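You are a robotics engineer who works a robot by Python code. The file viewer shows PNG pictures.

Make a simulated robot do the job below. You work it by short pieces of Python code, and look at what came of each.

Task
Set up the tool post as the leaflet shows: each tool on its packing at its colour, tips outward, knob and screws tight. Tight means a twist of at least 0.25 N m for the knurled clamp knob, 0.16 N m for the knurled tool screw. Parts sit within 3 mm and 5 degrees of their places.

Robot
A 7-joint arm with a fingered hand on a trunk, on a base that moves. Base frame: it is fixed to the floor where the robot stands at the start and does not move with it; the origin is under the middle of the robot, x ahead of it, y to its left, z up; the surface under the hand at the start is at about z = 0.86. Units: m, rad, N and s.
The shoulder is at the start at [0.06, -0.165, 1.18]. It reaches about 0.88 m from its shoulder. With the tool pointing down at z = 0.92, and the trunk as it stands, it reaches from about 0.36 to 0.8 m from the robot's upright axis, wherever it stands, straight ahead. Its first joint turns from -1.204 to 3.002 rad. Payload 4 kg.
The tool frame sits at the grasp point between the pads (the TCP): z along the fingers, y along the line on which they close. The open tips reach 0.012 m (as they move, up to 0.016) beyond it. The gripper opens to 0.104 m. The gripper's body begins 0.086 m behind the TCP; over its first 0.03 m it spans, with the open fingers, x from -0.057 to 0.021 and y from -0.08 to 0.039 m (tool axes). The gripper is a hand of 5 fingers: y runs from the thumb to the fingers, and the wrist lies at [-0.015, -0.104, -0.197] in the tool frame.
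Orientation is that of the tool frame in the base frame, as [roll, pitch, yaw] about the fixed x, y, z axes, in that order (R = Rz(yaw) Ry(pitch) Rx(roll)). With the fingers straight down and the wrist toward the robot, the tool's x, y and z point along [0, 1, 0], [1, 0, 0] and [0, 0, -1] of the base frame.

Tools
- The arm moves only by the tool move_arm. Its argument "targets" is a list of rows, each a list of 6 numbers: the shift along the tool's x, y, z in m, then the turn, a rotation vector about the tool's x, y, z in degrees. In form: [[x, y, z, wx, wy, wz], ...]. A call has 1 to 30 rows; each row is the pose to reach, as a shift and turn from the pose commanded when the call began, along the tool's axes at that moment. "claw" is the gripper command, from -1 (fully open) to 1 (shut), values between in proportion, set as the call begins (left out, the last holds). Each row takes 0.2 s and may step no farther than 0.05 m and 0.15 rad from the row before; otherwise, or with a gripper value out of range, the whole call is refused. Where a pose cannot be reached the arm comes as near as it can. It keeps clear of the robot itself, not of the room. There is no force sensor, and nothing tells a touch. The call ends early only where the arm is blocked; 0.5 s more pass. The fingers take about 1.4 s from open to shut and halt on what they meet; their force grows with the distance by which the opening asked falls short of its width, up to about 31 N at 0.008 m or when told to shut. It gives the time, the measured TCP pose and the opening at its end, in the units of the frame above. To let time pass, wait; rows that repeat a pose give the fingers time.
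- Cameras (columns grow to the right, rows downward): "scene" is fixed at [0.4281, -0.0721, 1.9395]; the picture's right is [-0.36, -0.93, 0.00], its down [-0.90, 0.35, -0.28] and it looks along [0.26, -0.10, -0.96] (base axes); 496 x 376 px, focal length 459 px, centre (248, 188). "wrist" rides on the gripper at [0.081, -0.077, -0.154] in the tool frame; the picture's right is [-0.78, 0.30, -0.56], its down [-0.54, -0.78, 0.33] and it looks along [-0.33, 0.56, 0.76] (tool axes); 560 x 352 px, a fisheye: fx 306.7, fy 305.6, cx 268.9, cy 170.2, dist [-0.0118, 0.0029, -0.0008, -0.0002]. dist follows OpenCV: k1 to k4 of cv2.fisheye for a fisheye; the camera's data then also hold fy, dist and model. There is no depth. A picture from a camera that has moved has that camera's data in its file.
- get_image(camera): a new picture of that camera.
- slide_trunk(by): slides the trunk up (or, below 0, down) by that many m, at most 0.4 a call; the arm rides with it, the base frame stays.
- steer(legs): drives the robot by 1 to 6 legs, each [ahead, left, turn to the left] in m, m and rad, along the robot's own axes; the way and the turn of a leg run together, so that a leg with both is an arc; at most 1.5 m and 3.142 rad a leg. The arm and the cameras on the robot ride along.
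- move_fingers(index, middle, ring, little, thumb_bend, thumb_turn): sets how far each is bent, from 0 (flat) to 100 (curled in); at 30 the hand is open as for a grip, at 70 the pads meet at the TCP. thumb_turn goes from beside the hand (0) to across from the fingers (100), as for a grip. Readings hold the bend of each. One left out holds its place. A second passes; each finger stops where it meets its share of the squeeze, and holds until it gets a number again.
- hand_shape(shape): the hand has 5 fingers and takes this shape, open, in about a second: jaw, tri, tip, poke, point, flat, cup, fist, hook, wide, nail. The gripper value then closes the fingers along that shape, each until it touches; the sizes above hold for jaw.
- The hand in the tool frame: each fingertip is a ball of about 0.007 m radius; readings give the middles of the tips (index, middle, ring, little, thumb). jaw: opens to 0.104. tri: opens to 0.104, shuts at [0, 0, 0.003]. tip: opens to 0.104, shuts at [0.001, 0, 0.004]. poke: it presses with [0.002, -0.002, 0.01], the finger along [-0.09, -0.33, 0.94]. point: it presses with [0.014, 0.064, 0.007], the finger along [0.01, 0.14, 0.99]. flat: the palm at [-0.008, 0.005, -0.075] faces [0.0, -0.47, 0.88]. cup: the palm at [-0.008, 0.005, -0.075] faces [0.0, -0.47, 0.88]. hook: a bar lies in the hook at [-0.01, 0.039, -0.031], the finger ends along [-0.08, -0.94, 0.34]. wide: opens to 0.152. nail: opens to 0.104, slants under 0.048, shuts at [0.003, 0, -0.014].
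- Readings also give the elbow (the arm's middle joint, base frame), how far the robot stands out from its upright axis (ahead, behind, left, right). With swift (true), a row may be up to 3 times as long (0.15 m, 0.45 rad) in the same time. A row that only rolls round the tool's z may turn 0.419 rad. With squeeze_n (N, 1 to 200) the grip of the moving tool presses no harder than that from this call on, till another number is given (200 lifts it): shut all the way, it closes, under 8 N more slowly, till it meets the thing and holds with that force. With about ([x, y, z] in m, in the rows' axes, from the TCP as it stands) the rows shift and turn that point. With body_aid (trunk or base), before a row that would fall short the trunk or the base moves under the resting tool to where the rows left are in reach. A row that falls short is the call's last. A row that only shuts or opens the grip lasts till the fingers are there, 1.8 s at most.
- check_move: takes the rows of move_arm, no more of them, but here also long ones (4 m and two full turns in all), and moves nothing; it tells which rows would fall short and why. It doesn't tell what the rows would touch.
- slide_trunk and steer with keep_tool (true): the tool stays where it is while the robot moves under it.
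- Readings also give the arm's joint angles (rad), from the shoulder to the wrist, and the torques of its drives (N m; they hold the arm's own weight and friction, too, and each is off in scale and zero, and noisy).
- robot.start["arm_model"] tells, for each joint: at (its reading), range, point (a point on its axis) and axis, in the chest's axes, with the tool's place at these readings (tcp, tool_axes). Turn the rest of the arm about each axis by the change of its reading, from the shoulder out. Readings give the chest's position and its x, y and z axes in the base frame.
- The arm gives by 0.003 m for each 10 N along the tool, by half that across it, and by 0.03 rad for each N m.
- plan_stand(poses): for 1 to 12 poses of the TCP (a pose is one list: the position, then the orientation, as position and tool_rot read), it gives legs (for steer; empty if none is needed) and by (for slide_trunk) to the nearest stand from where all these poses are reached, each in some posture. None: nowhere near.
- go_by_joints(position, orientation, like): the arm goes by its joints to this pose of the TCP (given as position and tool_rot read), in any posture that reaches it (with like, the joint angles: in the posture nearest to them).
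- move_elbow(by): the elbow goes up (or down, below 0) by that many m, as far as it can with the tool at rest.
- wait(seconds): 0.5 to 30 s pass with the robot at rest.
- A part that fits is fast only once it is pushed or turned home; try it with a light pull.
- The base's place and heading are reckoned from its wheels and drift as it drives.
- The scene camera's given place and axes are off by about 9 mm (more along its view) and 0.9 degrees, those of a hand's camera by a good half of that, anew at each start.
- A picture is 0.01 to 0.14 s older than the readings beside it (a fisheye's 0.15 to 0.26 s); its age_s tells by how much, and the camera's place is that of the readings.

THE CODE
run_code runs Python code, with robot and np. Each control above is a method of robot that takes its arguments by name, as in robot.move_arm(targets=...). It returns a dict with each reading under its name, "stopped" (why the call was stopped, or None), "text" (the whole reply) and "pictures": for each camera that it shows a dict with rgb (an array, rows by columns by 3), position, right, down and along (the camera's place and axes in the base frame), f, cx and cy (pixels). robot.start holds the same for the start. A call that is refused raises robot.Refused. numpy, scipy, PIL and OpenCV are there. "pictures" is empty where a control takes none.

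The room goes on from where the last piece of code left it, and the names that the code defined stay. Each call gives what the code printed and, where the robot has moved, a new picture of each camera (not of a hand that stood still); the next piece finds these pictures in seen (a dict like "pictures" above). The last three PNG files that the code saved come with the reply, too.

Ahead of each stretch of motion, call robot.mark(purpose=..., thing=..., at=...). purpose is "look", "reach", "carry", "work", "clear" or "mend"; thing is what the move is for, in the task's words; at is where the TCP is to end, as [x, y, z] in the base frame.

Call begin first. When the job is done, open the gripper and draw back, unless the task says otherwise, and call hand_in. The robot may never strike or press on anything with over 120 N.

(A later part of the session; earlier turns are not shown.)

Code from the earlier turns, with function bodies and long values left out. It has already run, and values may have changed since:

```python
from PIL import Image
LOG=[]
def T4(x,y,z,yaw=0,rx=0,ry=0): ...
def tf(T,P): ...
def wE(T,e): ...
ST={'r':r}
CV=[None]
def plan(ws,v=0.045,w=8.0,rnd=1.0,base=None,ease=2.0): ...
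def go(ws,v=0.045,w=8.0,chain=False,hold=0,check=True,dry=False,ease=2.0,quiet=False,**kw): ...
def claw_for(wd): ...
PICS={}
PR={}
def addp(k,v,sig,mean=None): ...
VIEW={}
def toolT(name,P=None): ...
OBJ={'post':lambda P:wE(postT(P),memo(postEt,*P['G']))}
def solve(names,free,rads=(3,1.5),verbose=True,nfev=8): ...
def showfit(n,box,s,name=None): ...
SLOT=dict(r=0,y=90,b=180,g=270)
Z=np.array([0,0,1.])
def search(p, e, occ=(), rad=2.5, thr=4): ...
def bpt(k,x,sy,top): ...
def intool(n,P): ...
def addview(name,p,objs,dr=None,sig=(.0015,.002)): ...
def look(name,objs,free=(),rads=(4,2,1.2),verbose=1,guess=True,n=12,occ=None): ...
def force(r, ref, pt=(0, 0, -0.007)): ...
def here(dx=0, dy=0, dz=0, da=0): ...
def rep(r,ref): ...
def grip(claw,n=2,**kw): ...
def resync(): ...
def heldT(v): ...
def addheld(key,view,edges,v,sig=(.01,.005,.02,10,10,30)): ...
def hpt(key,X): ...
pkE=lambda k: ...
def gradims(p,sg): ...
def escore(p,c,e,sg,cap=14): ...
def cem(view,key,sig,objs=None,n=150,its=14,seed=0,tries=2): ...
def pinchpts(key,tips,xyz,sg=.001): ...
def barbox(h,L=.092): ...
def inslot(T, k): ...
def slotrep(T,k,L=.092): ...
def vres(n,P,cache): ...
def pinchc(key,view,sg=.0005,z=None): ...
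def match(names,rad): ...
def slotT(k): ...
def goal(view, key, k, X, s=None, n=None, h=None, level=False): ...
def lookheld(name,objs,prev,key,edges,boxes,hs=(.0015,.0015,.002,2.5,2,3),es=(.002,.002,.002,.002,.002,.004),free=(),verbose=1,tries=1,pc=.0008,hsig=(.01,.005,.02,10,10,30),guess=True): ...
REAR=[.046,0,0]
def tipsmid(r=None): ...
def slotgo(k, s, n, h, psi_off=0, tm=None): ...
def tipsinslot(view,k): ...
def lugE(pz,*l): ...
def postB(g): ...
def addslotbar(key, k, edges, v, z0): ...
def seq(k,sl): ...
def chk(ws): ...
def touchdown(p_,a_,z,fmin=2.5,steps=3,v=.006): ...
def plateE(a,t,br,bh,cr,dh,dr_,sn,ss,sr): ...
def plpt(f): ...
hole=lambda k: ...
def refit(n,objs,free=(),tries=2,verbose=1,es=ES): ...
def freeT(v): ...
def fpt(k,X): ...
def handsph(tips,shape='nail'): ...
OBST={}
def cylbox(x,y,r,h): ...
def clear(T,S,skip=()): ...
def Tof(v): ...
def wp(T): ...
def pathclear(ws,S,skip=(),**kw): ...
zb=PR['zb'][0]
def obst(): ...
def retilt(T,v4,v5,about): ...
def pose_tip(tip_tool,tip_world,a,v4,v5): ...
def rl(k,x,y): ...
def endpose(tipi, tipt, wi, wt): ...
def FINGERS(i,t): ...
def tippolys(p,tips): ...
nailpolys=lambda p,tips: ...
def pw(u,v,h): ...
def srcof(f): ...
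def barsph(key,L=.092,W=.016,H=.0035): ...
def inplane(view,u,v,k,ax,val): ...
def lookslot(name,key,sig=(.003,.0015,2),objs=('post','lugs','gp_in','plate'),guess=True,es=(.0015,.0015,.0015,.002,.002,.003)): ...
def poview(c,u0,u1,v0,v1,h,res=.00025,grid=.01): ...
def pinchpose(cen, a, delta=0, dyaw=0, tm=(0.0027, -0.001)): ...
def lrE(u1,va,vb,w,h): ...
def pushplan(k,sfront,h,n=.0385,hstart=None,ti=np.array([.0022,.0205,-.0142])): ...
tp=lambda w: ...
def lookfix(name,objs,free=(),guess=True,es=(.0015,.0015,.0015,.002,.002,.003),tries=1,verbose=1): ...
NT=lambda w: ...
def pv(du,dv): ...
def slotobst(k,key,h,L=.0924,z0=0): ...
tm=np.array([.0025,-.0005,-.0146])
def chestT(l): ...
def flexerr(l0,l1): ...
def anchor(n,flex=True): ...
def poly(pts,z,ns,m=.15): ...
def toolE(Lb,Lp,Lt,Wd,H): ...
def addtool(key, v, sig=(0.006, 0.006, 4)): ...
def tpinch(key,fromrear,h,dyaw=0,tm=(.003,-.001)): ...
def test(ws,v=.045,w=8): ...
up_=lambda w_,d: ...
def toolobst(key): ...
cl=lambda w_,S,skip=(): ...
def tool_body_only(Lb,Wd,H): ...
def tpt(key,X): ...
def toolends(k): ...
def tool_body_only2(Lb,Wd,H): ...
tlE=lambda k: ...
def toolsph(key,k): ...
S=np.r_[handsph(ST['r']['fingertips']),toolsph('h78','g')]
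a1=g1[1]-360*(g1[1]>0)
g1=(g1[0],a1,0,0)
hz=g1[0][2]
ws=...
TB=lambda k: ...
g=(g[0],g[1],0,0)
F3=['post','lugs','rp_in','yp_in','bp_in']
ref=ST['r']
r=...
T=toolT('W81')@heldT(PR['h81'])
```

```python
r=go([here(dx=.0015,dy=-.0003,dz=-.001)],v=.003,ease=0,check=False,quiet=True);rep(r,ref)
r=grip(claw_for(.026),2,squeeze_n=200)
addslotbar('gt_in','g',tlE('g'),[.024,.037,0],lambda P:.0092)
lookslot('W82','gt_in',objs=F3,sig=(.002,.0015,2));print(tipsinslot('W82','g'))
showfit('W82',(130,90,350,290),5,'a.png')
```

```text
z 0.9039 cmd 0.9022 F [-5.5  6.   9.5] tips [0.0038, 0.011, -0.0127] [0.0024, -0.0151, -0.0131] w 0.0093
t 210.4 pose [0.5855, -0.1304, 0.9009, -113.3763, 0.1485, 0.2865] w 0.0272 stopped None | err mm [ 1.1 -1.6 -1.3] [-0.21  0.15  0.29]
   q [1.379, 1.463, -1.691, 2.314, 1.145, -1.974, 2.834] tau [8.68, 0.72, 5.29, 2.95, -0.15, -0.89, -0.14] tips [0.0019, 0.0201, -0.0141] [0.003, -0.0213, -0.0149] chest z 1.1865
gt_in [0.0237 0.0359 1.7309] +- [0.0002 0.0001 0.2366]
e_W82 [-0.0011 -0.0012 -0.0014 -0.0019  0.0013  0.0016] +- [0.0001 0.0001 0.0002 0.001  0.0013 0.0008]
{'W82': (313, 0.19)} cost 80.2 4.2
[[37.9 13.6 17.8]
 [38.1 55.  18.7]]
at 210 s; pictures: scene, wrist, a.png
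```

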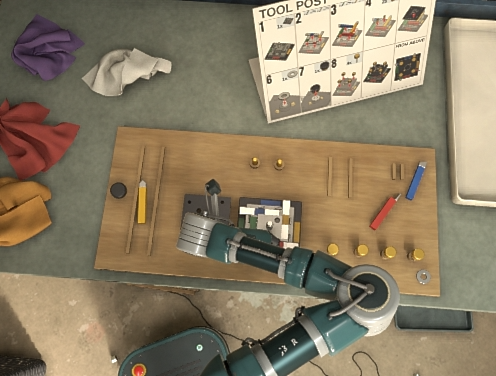

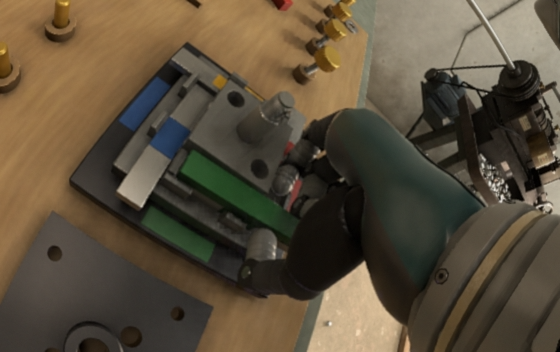

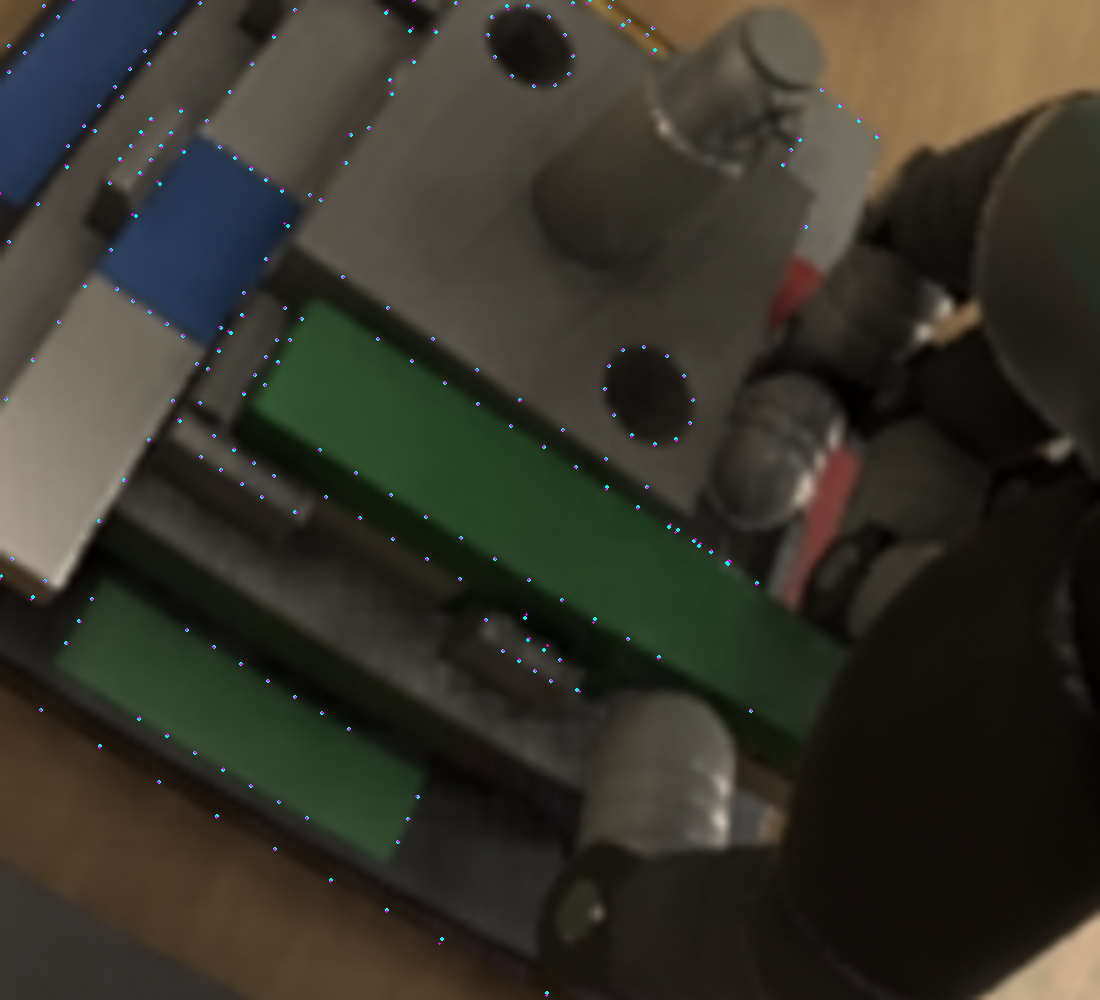

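```python
def addslot6(key,k,edges,v,sig=(.003,.002,.002,3,5,3)):
    addp(key,v,sig);OBJ[key]=lambda P:wE(T4(*P['post'][:2],P['zb'][0]+P['G'][3],P['post'][2]+SLOT[k]+90)@T4(-P[key][0],P[key][1],P[key][2],*P[key][3:]),edges(P))
addslot6('g6','g',tlE('g'),[.0237,.036,.0092,1,0,0])
V=VIEW['W82'];V['objs']=F3+['g6'];V['M'].pop('gt_in',None);solve(['W82'],['g6'],(1.5,1.2,1.2))
print(PR['gth'],PR['gph'],PR['LG'])
a_=Image.fromarray((np.clip(PICS['W82']['f32']/255,0,1)**.6*255).astype(np.uint8)).crop((160,130,320,270)).resize((1280,1120),Image.BICUBIC);a_.save('a.png')
```

```text
g6 [ 0.0236  0.0358  0.0093  1.9838 -0.4506 -0.4547] +- [0.0005 0.0007 0.0011 1.0465 0.8689 1.9039]
e_W82 [-0.0011 -0.0012 -0.0014 -0.0019  0.0013  0.0017] +- [0.0001 0.0001 0.0002 0.001  0.0013 0.0008]
{'W82': (314, 0.2)} cost 80.3 4.3
[0.0093] [0.0095] [ 0.0474  0.0503  0.0116 -0.0275 -0.0113  0.0143  0.0283 -0.023   0.0449]
at 210 s; pictures: a.png
```

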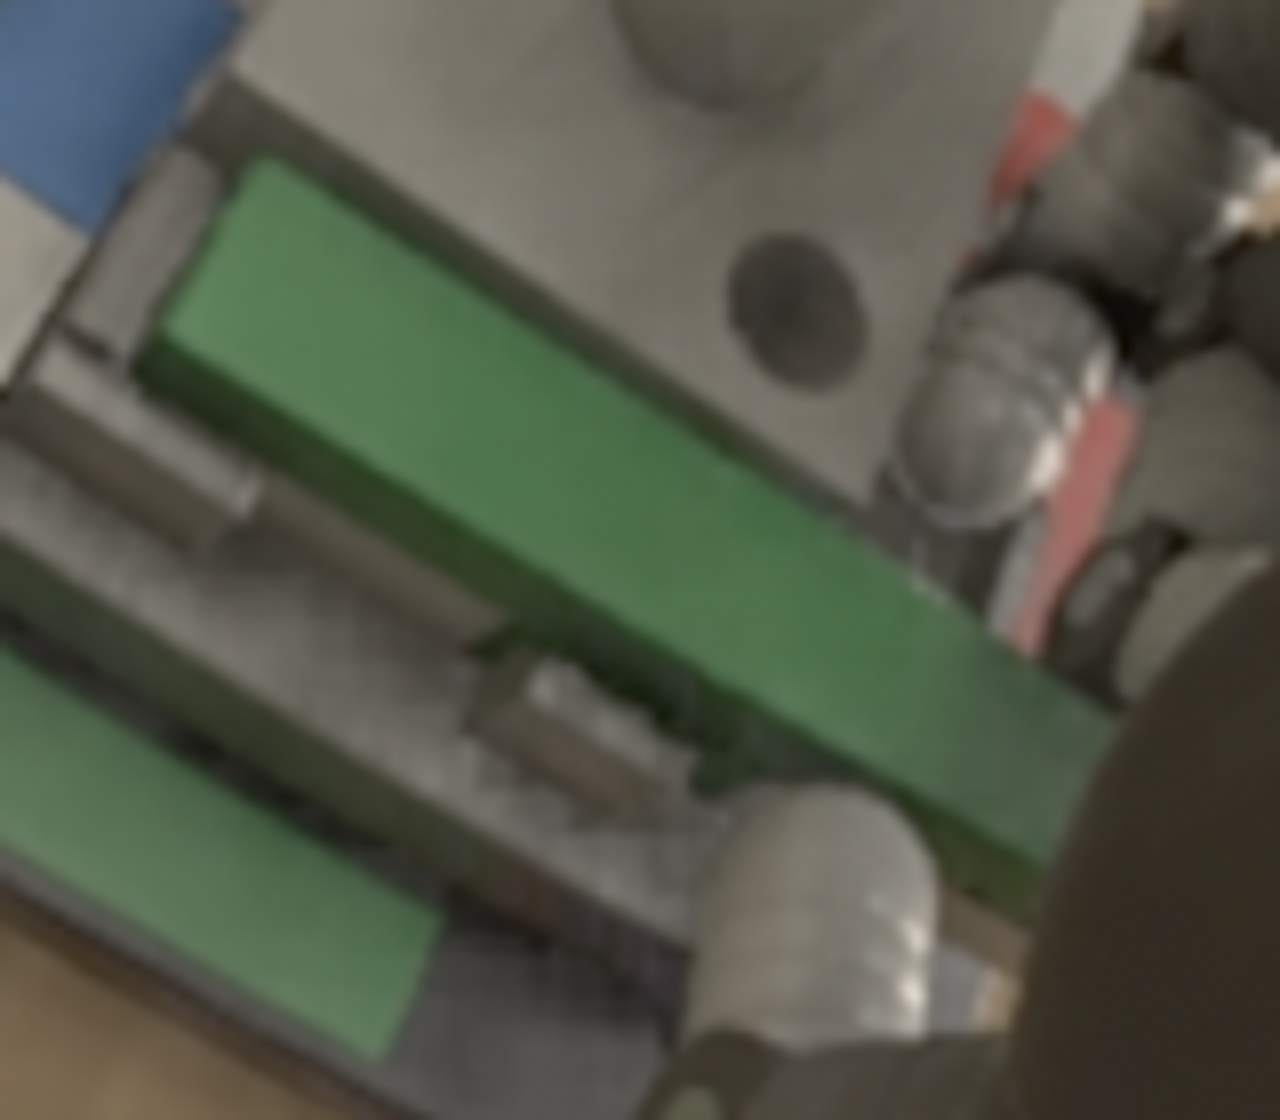

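```python
def slottool(k,key,z0): return (slotT(k)@T4(-PR[key][0],PR[key][1],z0,PR[key][2]),[(-.06,.046,-.008,.008,0,.0182-z0)])
OBST['gt']=slottool('g','gt_in',.0092)
S=handsph(ST['r']['fingertips']);w=tpinch('rt',.062,.013);cl(w,S,('rt',))
a0=CV[0][3]
ws=[here(dx=-.004,dz=.032),(np.r_[pw(-70,10,0)[:2],zb+.085],a0+25),(np.r_[pw(-40,-120,0)[:2],zb+.085],-15),(np.r_[pw(55,-250,0)[:2],zb+.055],26),up_(w,.022)]
pathclear(ws,S);test(ws,v=.04)
```

```text
[(5.4, 'board', 15), (39.9, 'bt', 45), (43.1, 'railB', 9)]
{'post': (np.float64(2.7), 0.0, 3), 'gt': (np.float64(5.1), 0.0, 15), 'gp': (np.float64(9.3), 0.0, 15), 'rp': (np.float64(11.2), 0.0, 0)}
22 would fall short: row 5, 6, 7, 8, 9, 10, 11, 12, 13 (row 5: joint 4 at its end (1 is at the shoulder); short by 0.008 m and 0.087 rad; another posture of the arm reaches the last pose; with body_aid the robot looks for a place from which the rows are in reach)
fingertips at the last pose, as now bent (base frame): [[0.577, -0.456, 0.902], [0.561, -0.477, 0.935], [0.567, -0.493, 0.943], [0.573, -0.504, 0.95], [0.541, -0.476, 0.902]]
at 210 s; pictures: scene, wrist
```

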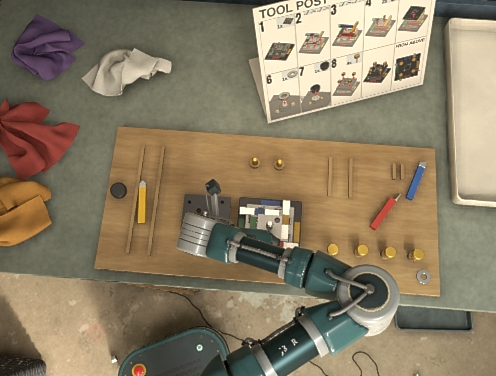

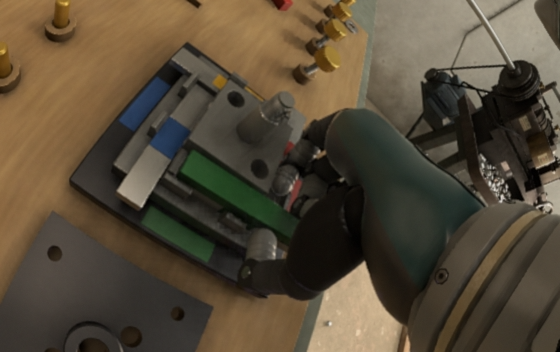

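```python
ws=[here(dx=-.003,dz=.032),(np.r_[pw(5,55,0)[:2],zb+.082],a0+14),(np.r_[pw(55,-10,0)[:2],zb+.09],-58),(np.r_[pw(70,-150,0)[:2],zb+.075],-5),(np.r_[pw(76,-260,0)[:2],zb+.045],28),up_(w,.022)]
pathclear(ws,S)
robot.mark(purpose='reach',thing='red tool',at=w[0].round(4).tolist())
r=go(ws,v=[.02,.04,.04,.04,.04,.02],w=8.3)
if r:
    addtool('rt2',PR['rt'],(.005,.005,3))
    look('W83',[],guess=False)
    cem('W83','rt2',(.003,.003,2),n=90,its=11,tries=3);VIEW['W83']['objs']=['rt2'];solve(['W83'],['rt2'],(2,1.5,1.2))
    print((intool('W83',np.r_[PR['rt2'][:2],zb])*1000).round(1))
    showfit('W83',(0,0,400,340),4,'a.png')
```

```text
{'post': (np.float64(2.8), 0.0, 3), 'gt': (np.float64(5.1), 0.0, 15), 'gp': (np.float64(9.4), 0.0, 15), 'rp': (np.float64(11.4), 0.0, 0)}
t 215.6 pose [0.561, -0.4714, 0.8887, 31.4677, 0.2631, 0.2865] w 0.0266 stopped None | err mm [ 1.3 -6.  -1.3] [0.17 0.26 0.29]
   q [2.1, 1.632, -2.52, 0.623, 2.557, -1.372, -1.752] tau [3.61, -10.11, 4.79, -0.97, 0.54, -0.05, -0.1] tips [0.0019, 0.0201, -0.0141] [0.003, -0.0213, -0.0149] chest z 1.188
rt2 [  0.5502  -0.447  -58.396 ] +- [0.0015 0.0015 0.2157]
e_W83 [-0.0001 -0.0002  0.      0.0001  0.     -0.    ] +- [0.0014 0.0014 0.0008 0.002  0.002  0.002 ]
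{'W83': (46, 0.08)} cost 3.2 0.4
[25.4  6.5 18.7]
at 216 s; pictures: scene, wrist, a.png
```

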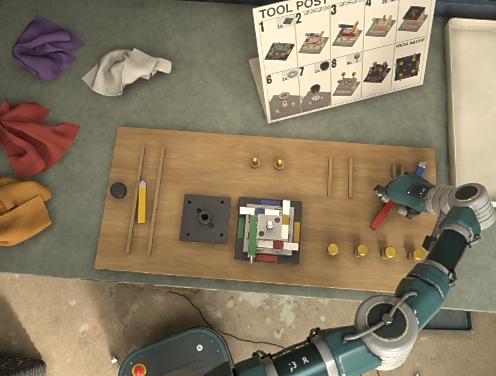

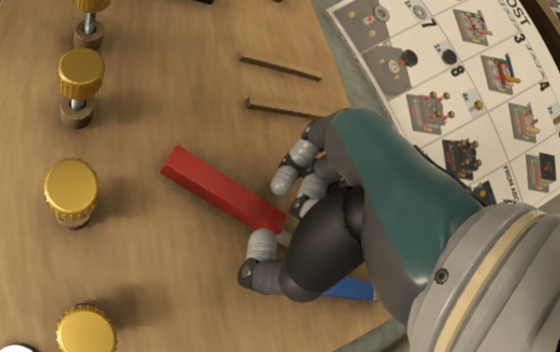

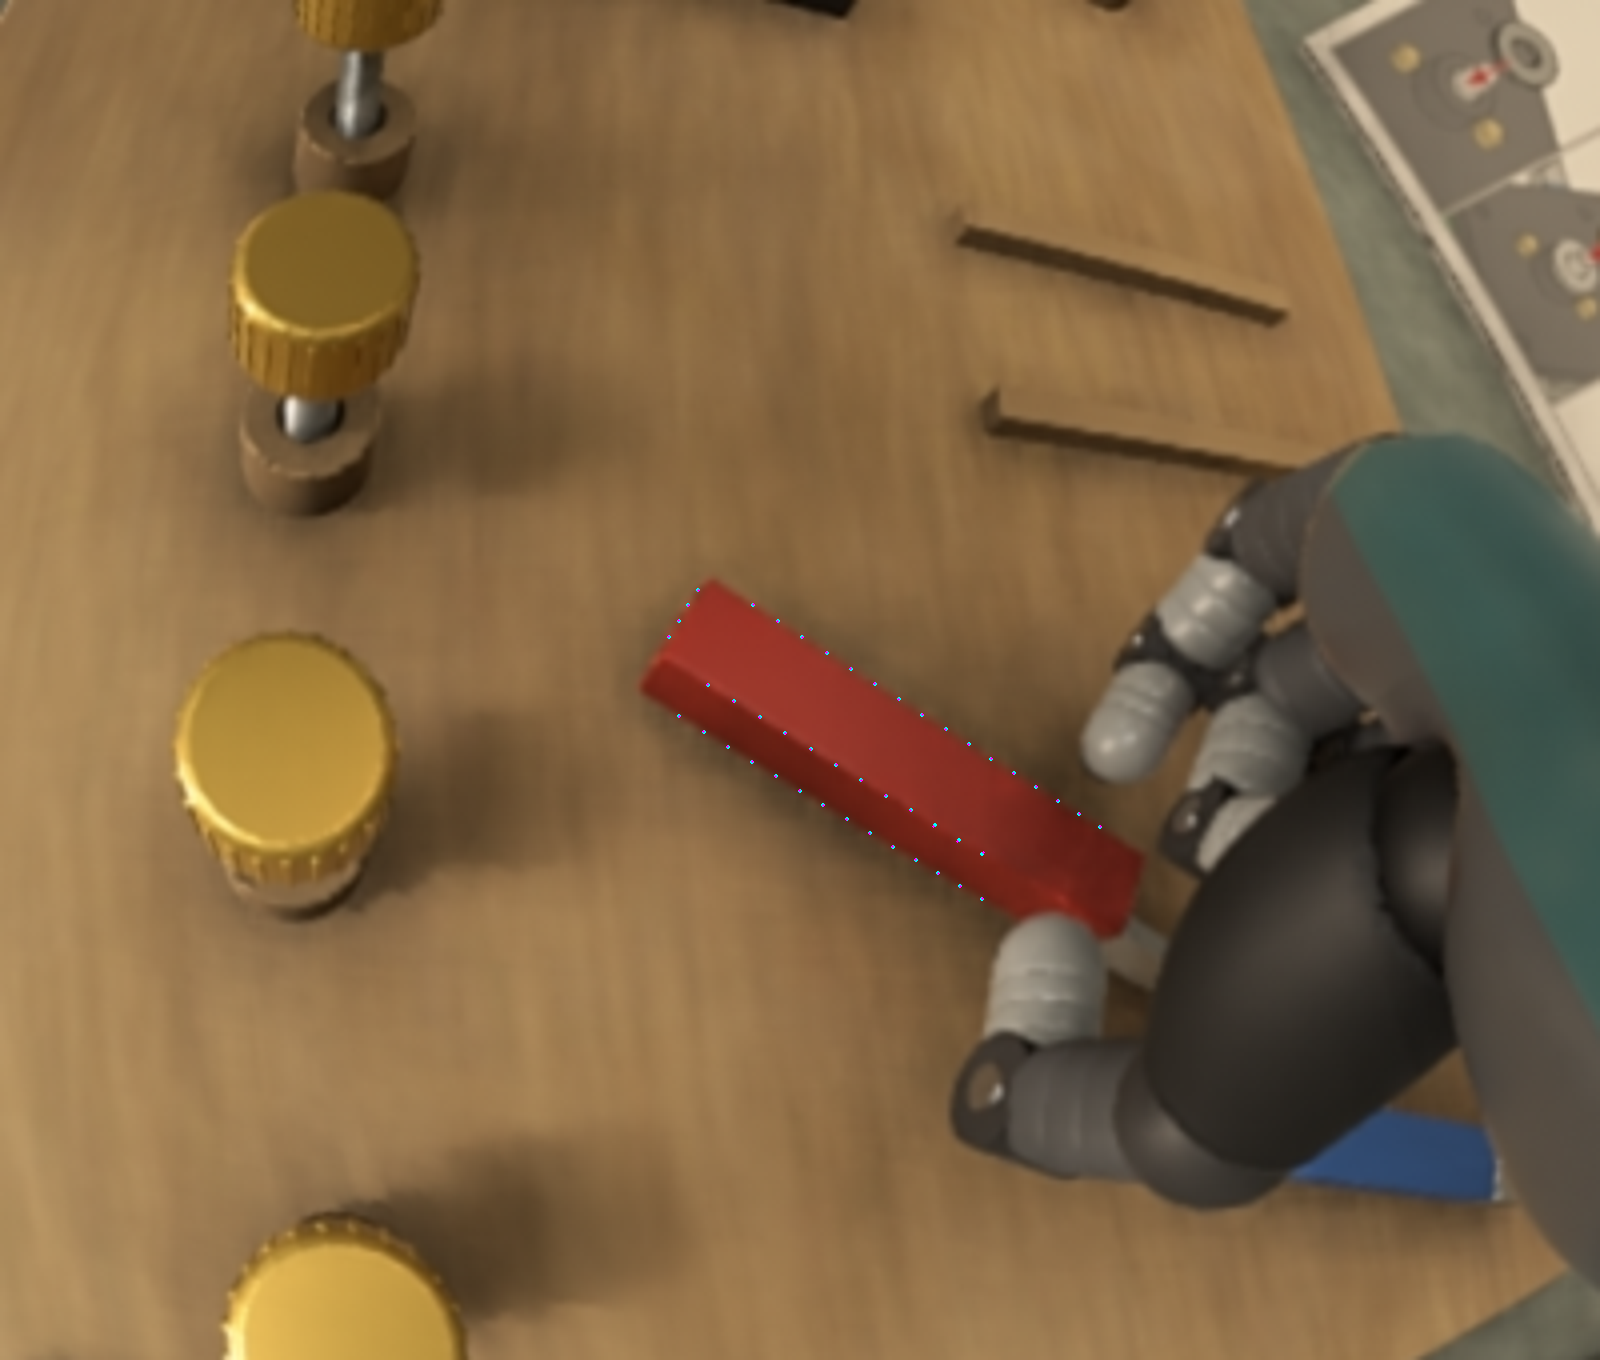

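```python
print(flexerr(LOG[-2],LOG[-1]))
anchor('W83')
w=tpinch('rt2',.0615,.013,tm=(.003,-.001))
r=go([up_(w,.016),up_(w,.009)],v=.008,ease=1.3)
look('W84',[],guess=False);cem('W84','e_W84',(.002,.002,.002,.001,.001,.001),['rt2'],n=70,its=10,tries=2);VIEW['W84']['objs']=['rt2'];solve(['W84'],[],(2,1.5,1.2))
print((intool('W84',np.r_[PR['rt2'][:2],zb])*1000).round(1),flexerr(LOG[-2],LOG[-1]))
showfit('W84',(130,110,330,310),5,'a.png')
```

```text
[ 0.0009 -0.     -0.0009]
t 217.5 pose [0.562, -0.458, 0.879, 31.4672, -0.0913, -0.2292] w 0.0266 stopped None | err mm [1.2 4.2 2. ] [-0.14 -0.09 -0.23]
   q [1.957, 1.686, -2.328, 0.745, 2.491, -1.309, -1.707] tau [3.16, -7.87, 4.8, -0.99, 0.66, -0.15, -0.15] tips [0.0019, 0.0201, -0.0141] [0.003, -0.0213, -0.0149] chest z 1.1849
e_W84 [-0.0011 -0.002   0.0001  0.      0.0002  0.0001] +- [0.0004 0.0002 0.0008 0.002  0.0019 0.0018]
{'W84': (39, 0.11)} cost 6.4 2.2
[17.2 -2.4  7.9] [-0.0007 -0.0001  0.0001]
at 217 s; pictures: scene, wrist, a.png
```

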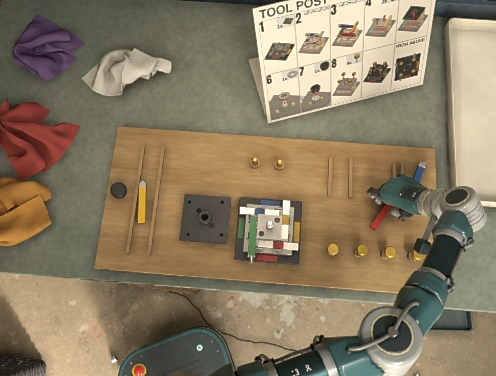

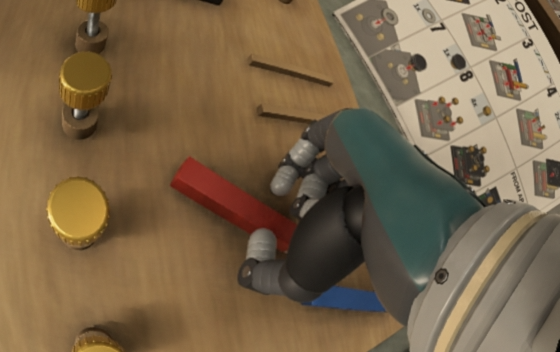

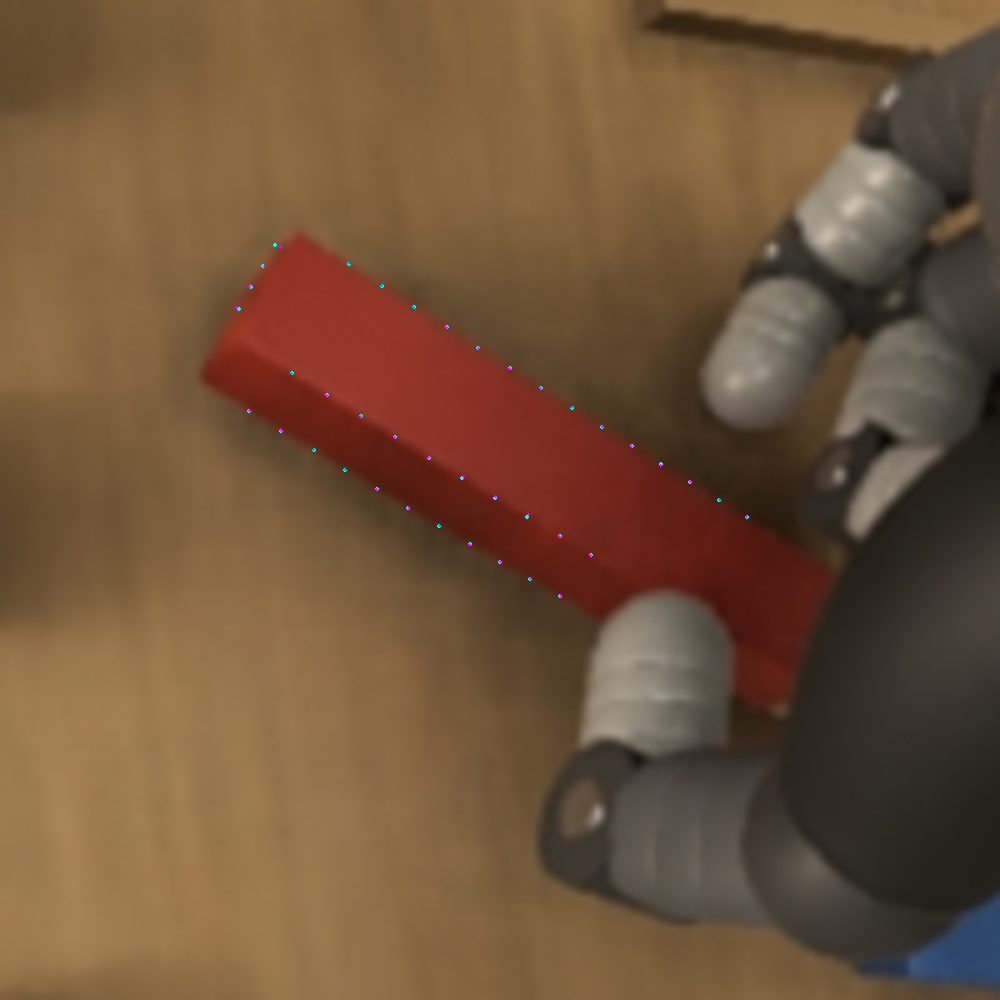

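```python
ref=ST['r']
r=go([here(dx=-.0025,dy=-.0014,dz=-.004),here(dx=-.0025,dy=-.0014,dz=-.0094)],v=.005,ease=1,quiet=True);rep(r,ref)
r=grip(1,3,squeeze_n=24)
look('W85',[],guess=True);cem('W85','e_W85',(.002,.002,.002,.001,.001,.001),['rt2'],n=70,its=10,tries=2);VIEW['W85']['objs']=['rt2'];solve(['W85'],[],(2,1.5,1.2))
print((intool('W85',np.r_[PR['rt2'][:2],zb])*1000).round(1))
robot.mark(purpose='carry',thing='red tool',at=slotgo('r',.039,.037,.02,tm=tm)[0].round(4).tolist())
r=go([here(dz=.036)],v=.009,ease=1.0,quiet=True);rep(r,ref)
lookheld('W86',['railA','railB'],[.0195,-.001,-.001,0,0,-8],'h86',tlE('r'),TB('r'),hs=(.0015,.0015,.002,3,3,7),es=(.002,.002,.002,.002,.002,.002),tries=3,guess=True)
T=toolT('W86')@heldT(PR['h86']);print('rear over board',(tf(T,REAR)[2]-zb)*1000)
showfit('W86',(130,110,330,310),5,'a.png')
```

```text
z 0.8682 cmd 0.8676 F [ 2.1  1.7 -4.3] tips [0.0019, 0.0201, -0.0141] [0.003, -0.0213, -0.0149] w 0.0266
t 220.2 pose [0.5607, -0.4658, 0.8684, 31.4674, -0.2058, -0.1719] w 0.0119 stopped None | err mm [-0.2 -0.7  0.8] [-0.14 -0.21 -0.17]
   q [1.934, 1.613, -2.51, 0.648, 2.712, -1.307, -1.812] tau [4.11, -7.41, 4.17, -2.99, 0.58, 0.05, -0.18] tips [0.0043, 0.0131, -0.0128] [0.0025, -0.0128, -0.0145] chest z 1.185
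e_W85 [ 0.0009 -0.0009  0.0002 -0.0001  0.0008  0.0014] +- [0.0005 0.0003 0.001  0.002  0.002  0.0019]
{'W85': (32, 0.57)} cost 27.1 1.4
[23.3  1.2 -1.2]
z 0.9049 cmd 0.9036 F [-1.3 -0.9 -0.6] tips [0.0052, 0.013, -0.0131] [0.0025, -0.0128, -0.0145] w 0.011
h86 [ 0.021  -0.0005 -0.0012 -4.2914  1.5846 -6.0983] +- [0.0006 0.0005 0.0011 1.0982 0.6683 2.2594]
e_W86 [-0.0018  0.0005  0.004  -0.0023  0.0002 -0.0008] +- [0.0006 0.0003 0.0007 0.0019 0.0019 0.0018]
{'W86': (88, 0.19)} cost 31.1 10.7
rear over board 33.84504787132825
at 222 s; pictures: scene, wrist, a.png
```

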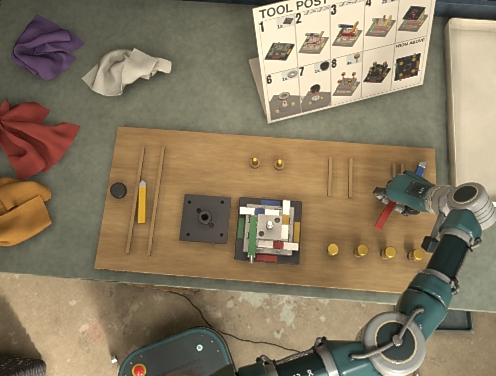

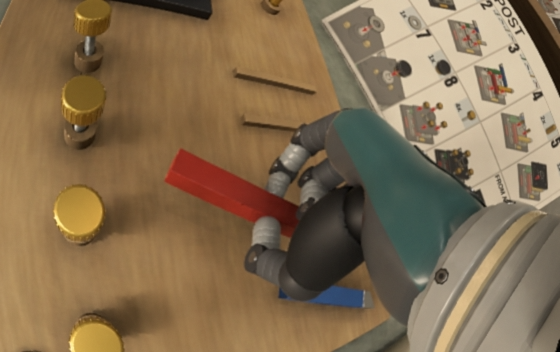

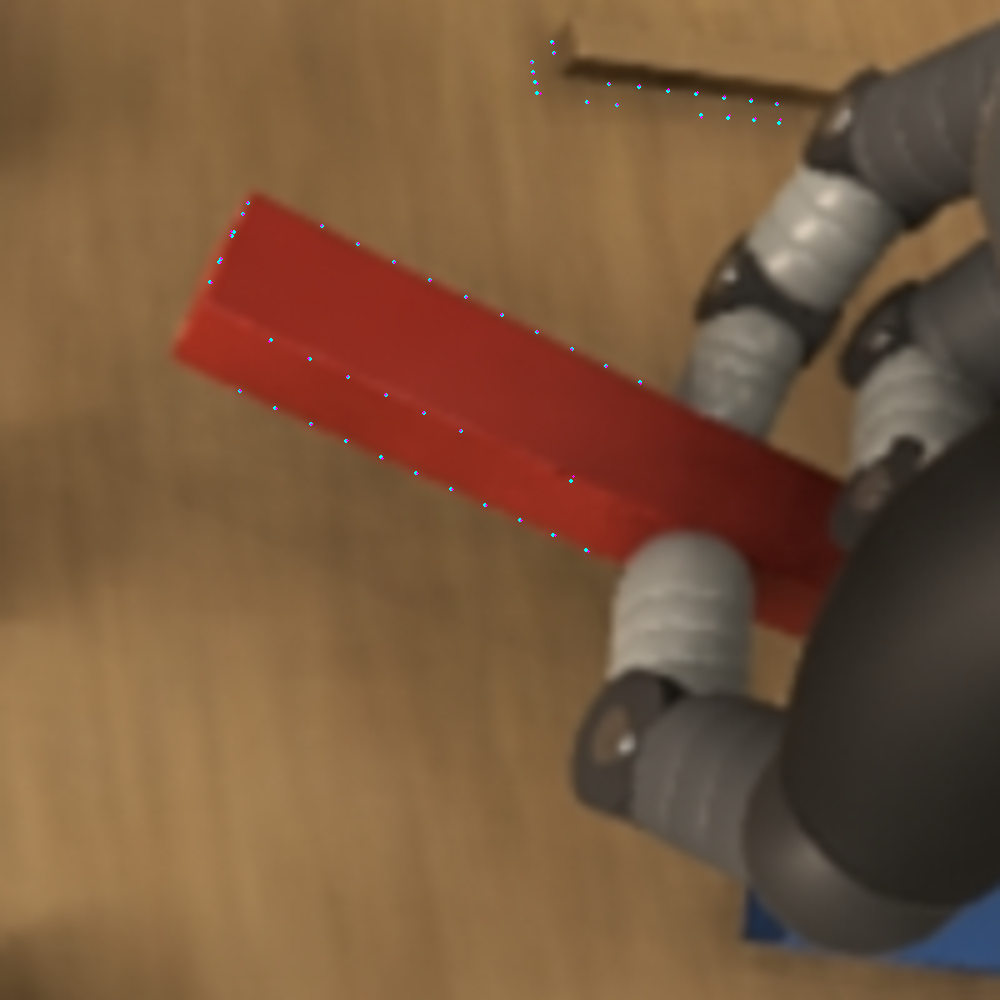

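```python
PR['e_W86'][:]=0;OBST.pop('rt')
S=np.r_[handsph(ST['r']['fingertips']),toolsph('h86','r')]
g1=goal('W86','h86','r',REAR,s=-.017,n=.042,h=.02);g1=(g1[0],g1[1],0,0)
hz=g1[0][2];print(g1,CV[0])
ws=[(np.r_[pw(65,-240,0)[:2],hz+.006],18,0,0),(np.r_[pw(0,-125,0)[:2],hz+.02],-15,0,0),(np.r_[pw(-44,-65,0)[:2],hz+.008],g1[1],0,0),g1]
pathclear(ws,S)
b,out=plan(ws,v=.004,w=2,base=CV[0]);mc=min(clear(Tof(v_),S)[0][0] for v_ in out)
if mc>.004:
    r=go(ws,v=[.03,.035,.03,.013],w=8.3)
    F3=['post','lugs','yp_in','bp_in','gt_in']
    lookheld('W87',F3,'h86','h87',tlE('r'),TB('r'),hs=(.001,.001,.001,2,2,3),es=(.002,.002,.002,.002,.002,.003),guess=False,hsig=(.002,.001,.002,3,3,4),tries=2)
    T=toolT('W87')@heldT(PR['h87']);slotrep(T,'r');print(tipsinslot('W87','r'))
    showfit('W87',(90,50,350,290),5,'a.png')
```

```text
(array([ 0.547 , -0.2042,  0.9194]), np.float64(-29.54351426834252), 0, 0) [ 0.5609 -0.4651  0.9036 31.604   0.      0.    ]
{'post': (np.float64(5.7), 0.99, 121), 'gt': (np.float64(10.3), 0.99, 143), 'gp': (np.float64(15.8), 0.99, 141), 'rp': (np.float64(16.8), 0.99, 141)}
t 225.4 pose [0.5469, -0.2019, 0.9201, -29.1523, 0.3777, -0.1146] w 0.0113 stopped None | err mm [-0.1  2.3  0.7] [ 0.39  0.38 -0.11]
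   q [1.628, 2.274, -1.881, 2.398, 0.88, -0.939, 0.834] tau [-3.13, -1.49, 6.41, 3.48, -0.36, 1.04, -0.11] tips [0.0025, 0.0131, -0.0138] [0.0047, -0.0135, -0.0151] chest z 1.1909
h87 [ 0.0206  0.0012  0.0002  2.4002  2.6456 -8.6805] +- [0.0003 0.0005 0.0009 0.9024 0.5746 1.6908]
e_W87 [-0.0008  0.0007 -0.0005 -0.0015  0.0017  0.    ] +- [0.0001 0.0001 0.0002 0.0013 0.0012 0.0009]
{'W87': (315, 0.23)} cost 123.5 10.6
rear s,n,h [-18.1  38.5  17.1] front [72.3 48.5 30.9] yaw,pitch,roll [-6.3  8.7  3. ]
[[45.9 32.7 38. ]
 [41.9 59.1 39.4]]
at 225 s; pictures: scene, wrist, a.png
```

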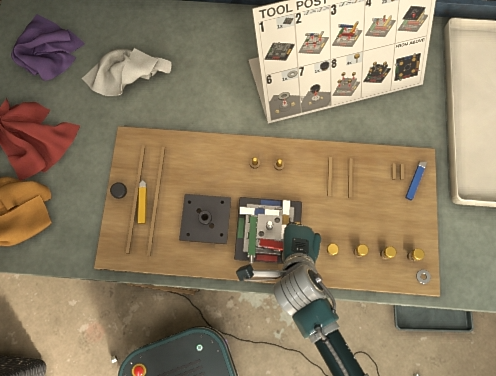

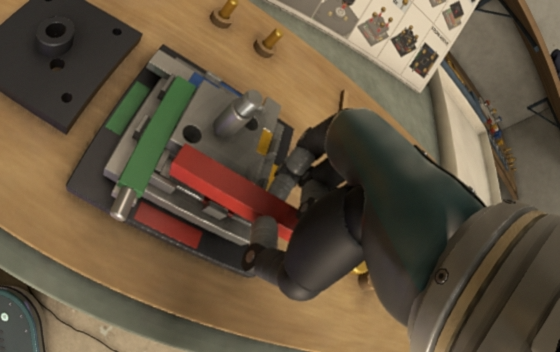

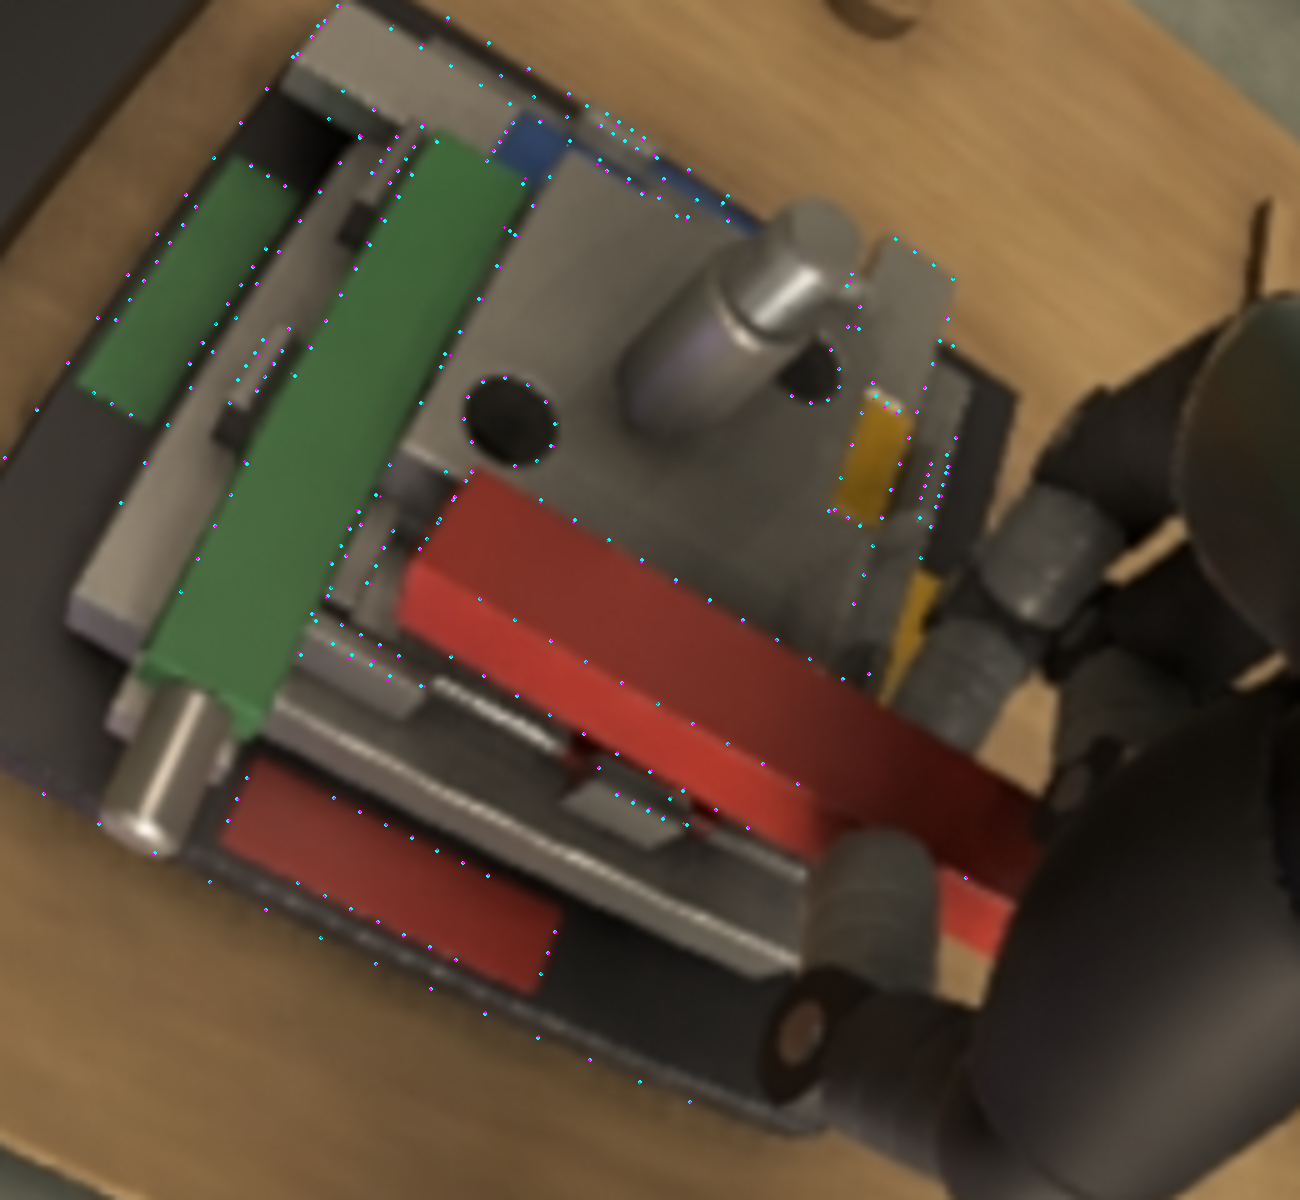

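```python
anchor('W87')
g=goal('W87','h87','r',REAR,s=-.0185,n=.0380,h=.013);g=(g[0],g[1],0,0)
r=go([(g[0]+Z*.003,)+g[1:],g],v=.005,w=3,ease=1.2)
lookheld('W88',F3,'h87','h88',tlE('r'),TB('r'),hs=(.0007,.0007,.001,1.5,2,2),es=(.0015,.0015,.0015,.002,.002,.003),guess=True,hsig=(.001,.001,.001,2,2,2))
T=toolT('W88')@heldT(PR['h88']);slotrep(T,'r');print(tipsinslot('W88','r'))
showfit('W88',(130,90,350,290),5,'a.png')
```

```text
t 226.5 pose [0.5543, -0.206, 0.9156, -23.3077, -0.034, 0.0573] w 0.0113 stopped None | err mm [ 2.  -1.7 -0.1] [-0.39 -0.03  0.06]
   q [1.595, 2.26, -1.874, 2.353, 0.944, -0.843, 0.703] tau [-1.76, -2.05, 6.48, 3.07, -0.37, 1.16, -0.06] tips [0.0025, 0.0131, -0.0138] [0.0047, -0.0135, -0.0151] chest z 1.1909
h88 [  0.02     0.0013   0.0013   2.7586   3.2201 -10.5288] +- [0.0002 0.0004 0.0007 0.7098 0.5478 1.2968]
e_W88 [-0.0009  0.0008  0.0003  0.0007  0.0005 -0.0012] +- [0.0001 0.0001 0.0002 0.0013 0.0012 0.0009]
{'W88': (308, 0.26)} cost 141.0 3.6
rear s,n,h [-16.9  37.6  10.4] front [73.6 38.9 27.1] yaw,pitch,roll [-0.8 10.5  3.2]
[[45.5 25.8 33.8]
 [44.2 52.5 35.1]]
at 227 s; pictures: scene, wrist, a.png
```

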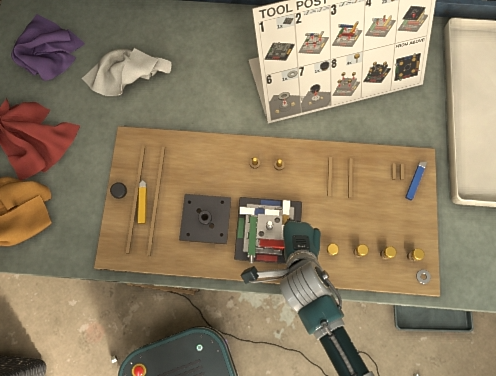

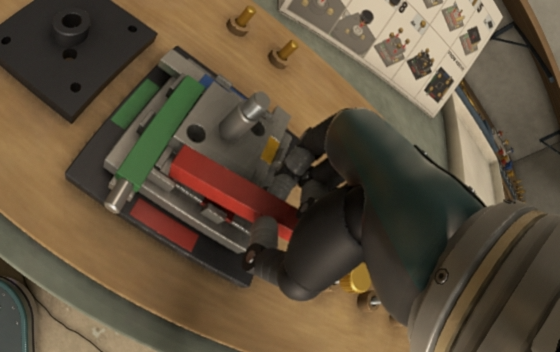

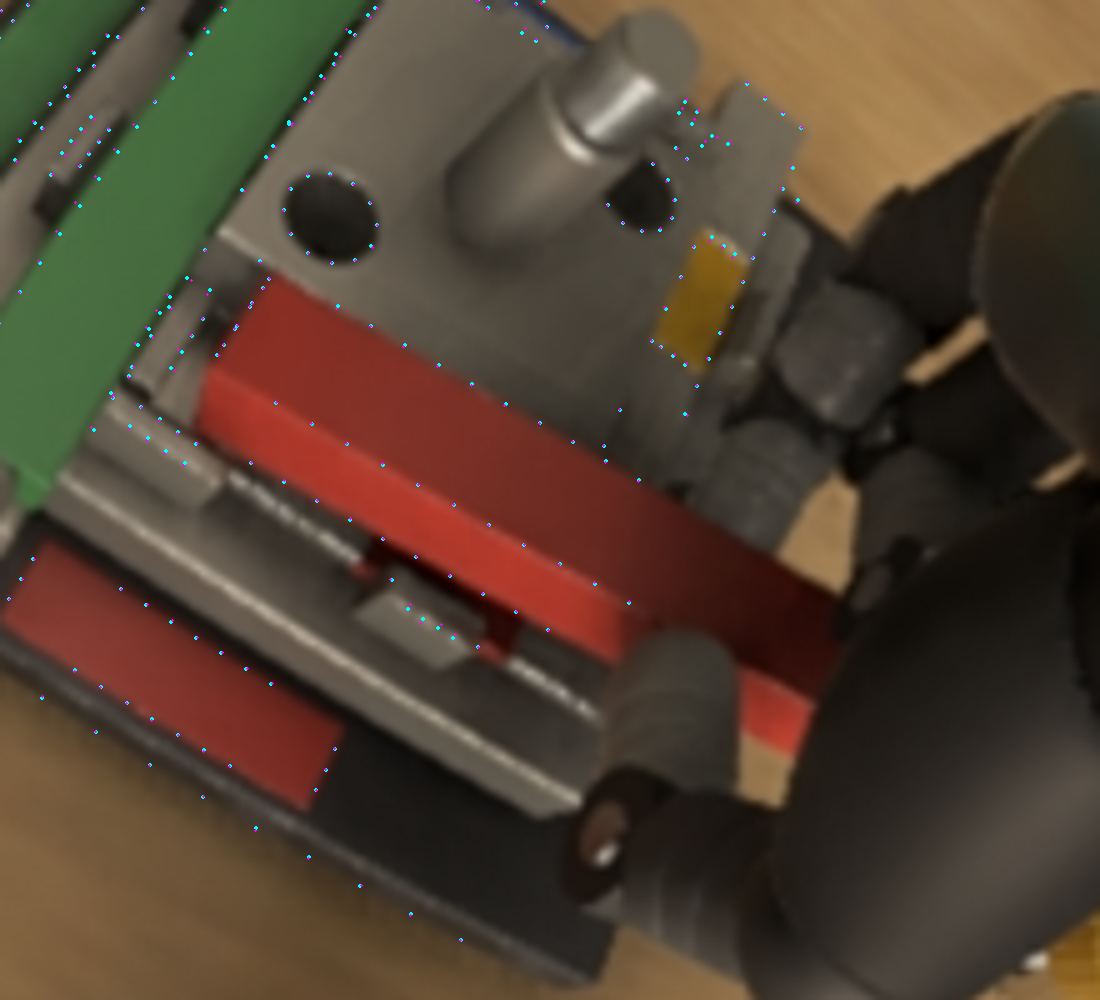

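```python
ref=ST['r']
r=go([here(dx=.001,dy=.0012,dz=-.002,da=.6),here(dx=.0025,dy=.0012,dz=-.008,da=.6),here(dx=.004,dy=.0012,dz=-.013,da=.6)],v=.004,ease=1.0,quiet=True);rep(r,ref)
lookheld('W89',F3,[.0205,.0012,0,2.5,3,-6],'h89',tlE('r'),TB('r'),hs=(.0007,.0007,.001,1.5,2,3),es=(.0015,.0015,.0015,.002,.002,.003),guess=True,hsig=(.001,.001,.001,2,2,3))
T=toolT('W89')@heldT(PR['h89']);slotrep(T,'r');print(tipsinslot('W89','r'))
showfit('W89',(130,90,350,290),5,'a.png')
```

```text
z 0.9045 cmd 0.9027 F [ 0.9 -3.2 -1.6] tips [0.0031, 0.0136, -0.0126] [0.0032, -0.0135, -0.0146] w 0.0113
h89 [ 0.0202  0.0016 -0.0003  2.6943  3.5865 -5.5359] +- [0.0004 0.0004 0.0007 0.836  0.6086 1.4951]
e_W89 [-0.0004 -0.0003 -0.      0.0007  0.0006  0.0007] +- [0.0001 0.0001 0.0002 0.0012 0.0013 0.0009]
{'W89': (284, 0.28)} cost 125.2 1.0
rear s,n,h [-21.6  37.6   4.7] front [70.  37.  13.2] yaw,pitch,roll [0.4 5.3 3.5]
[[40.7 24.4 21.2]
 [42.1 51.5 23.1]]
at 228 s; pictures: scene, wrist, a.png
```

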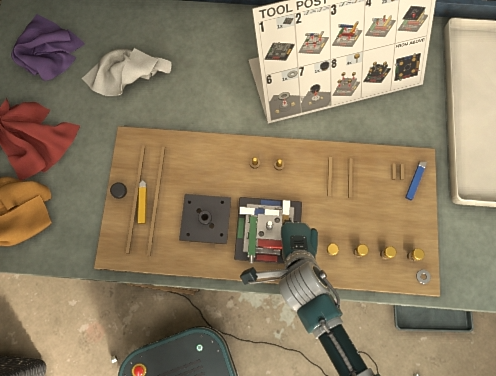

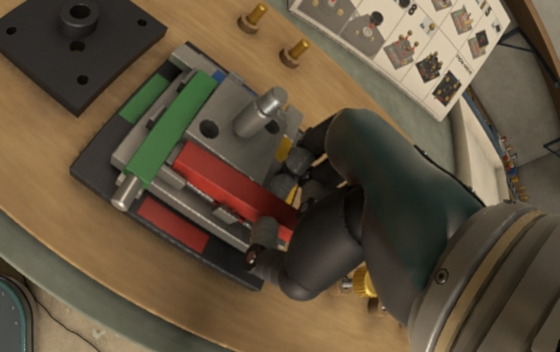

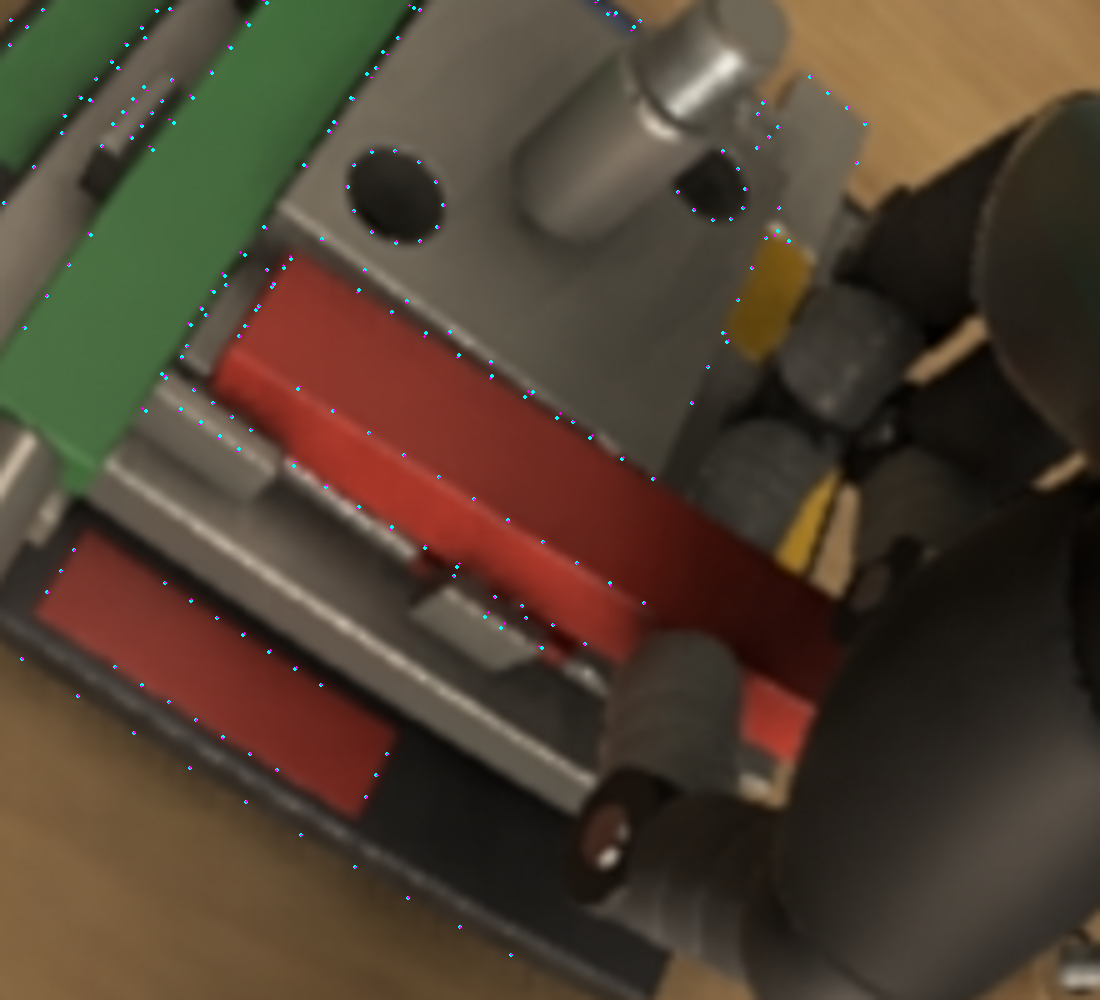

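```python
r=go([here(dz=-.0006)],v=.003,ease=0,hold=1,check=False,quiet=True,claw=claw_for(.026),squeeze_n=200)
addslotbar('rt_in','r',tlE('r'),[.024,.037,0],lambda P:.0032)
lookslot('W90','rt_in',objs=F3,sig=(.002,.0015,2));print(tipsinslot('W90','r'))
showfit('W90',(130,90,350,290),5,'a.png')
```

```text
rt_in [ 0.0238  0.0359 -1.0109] +- [0.0002 0.0002 0.3748]
e_W90 [-0.0006  0.0002 -0.0006  0.0017  0.0014  0.0009] +- [0.0001 0.0001 0.0002 0.0012 0.0013 0.0009]
{'W90': (263, 0.25)} cost 121.8 1.7
[[37.8 21.9 20.2]
 [39.9 54.8 20.5]]
at 229 s; pictures: scene, wrist, a.png
```

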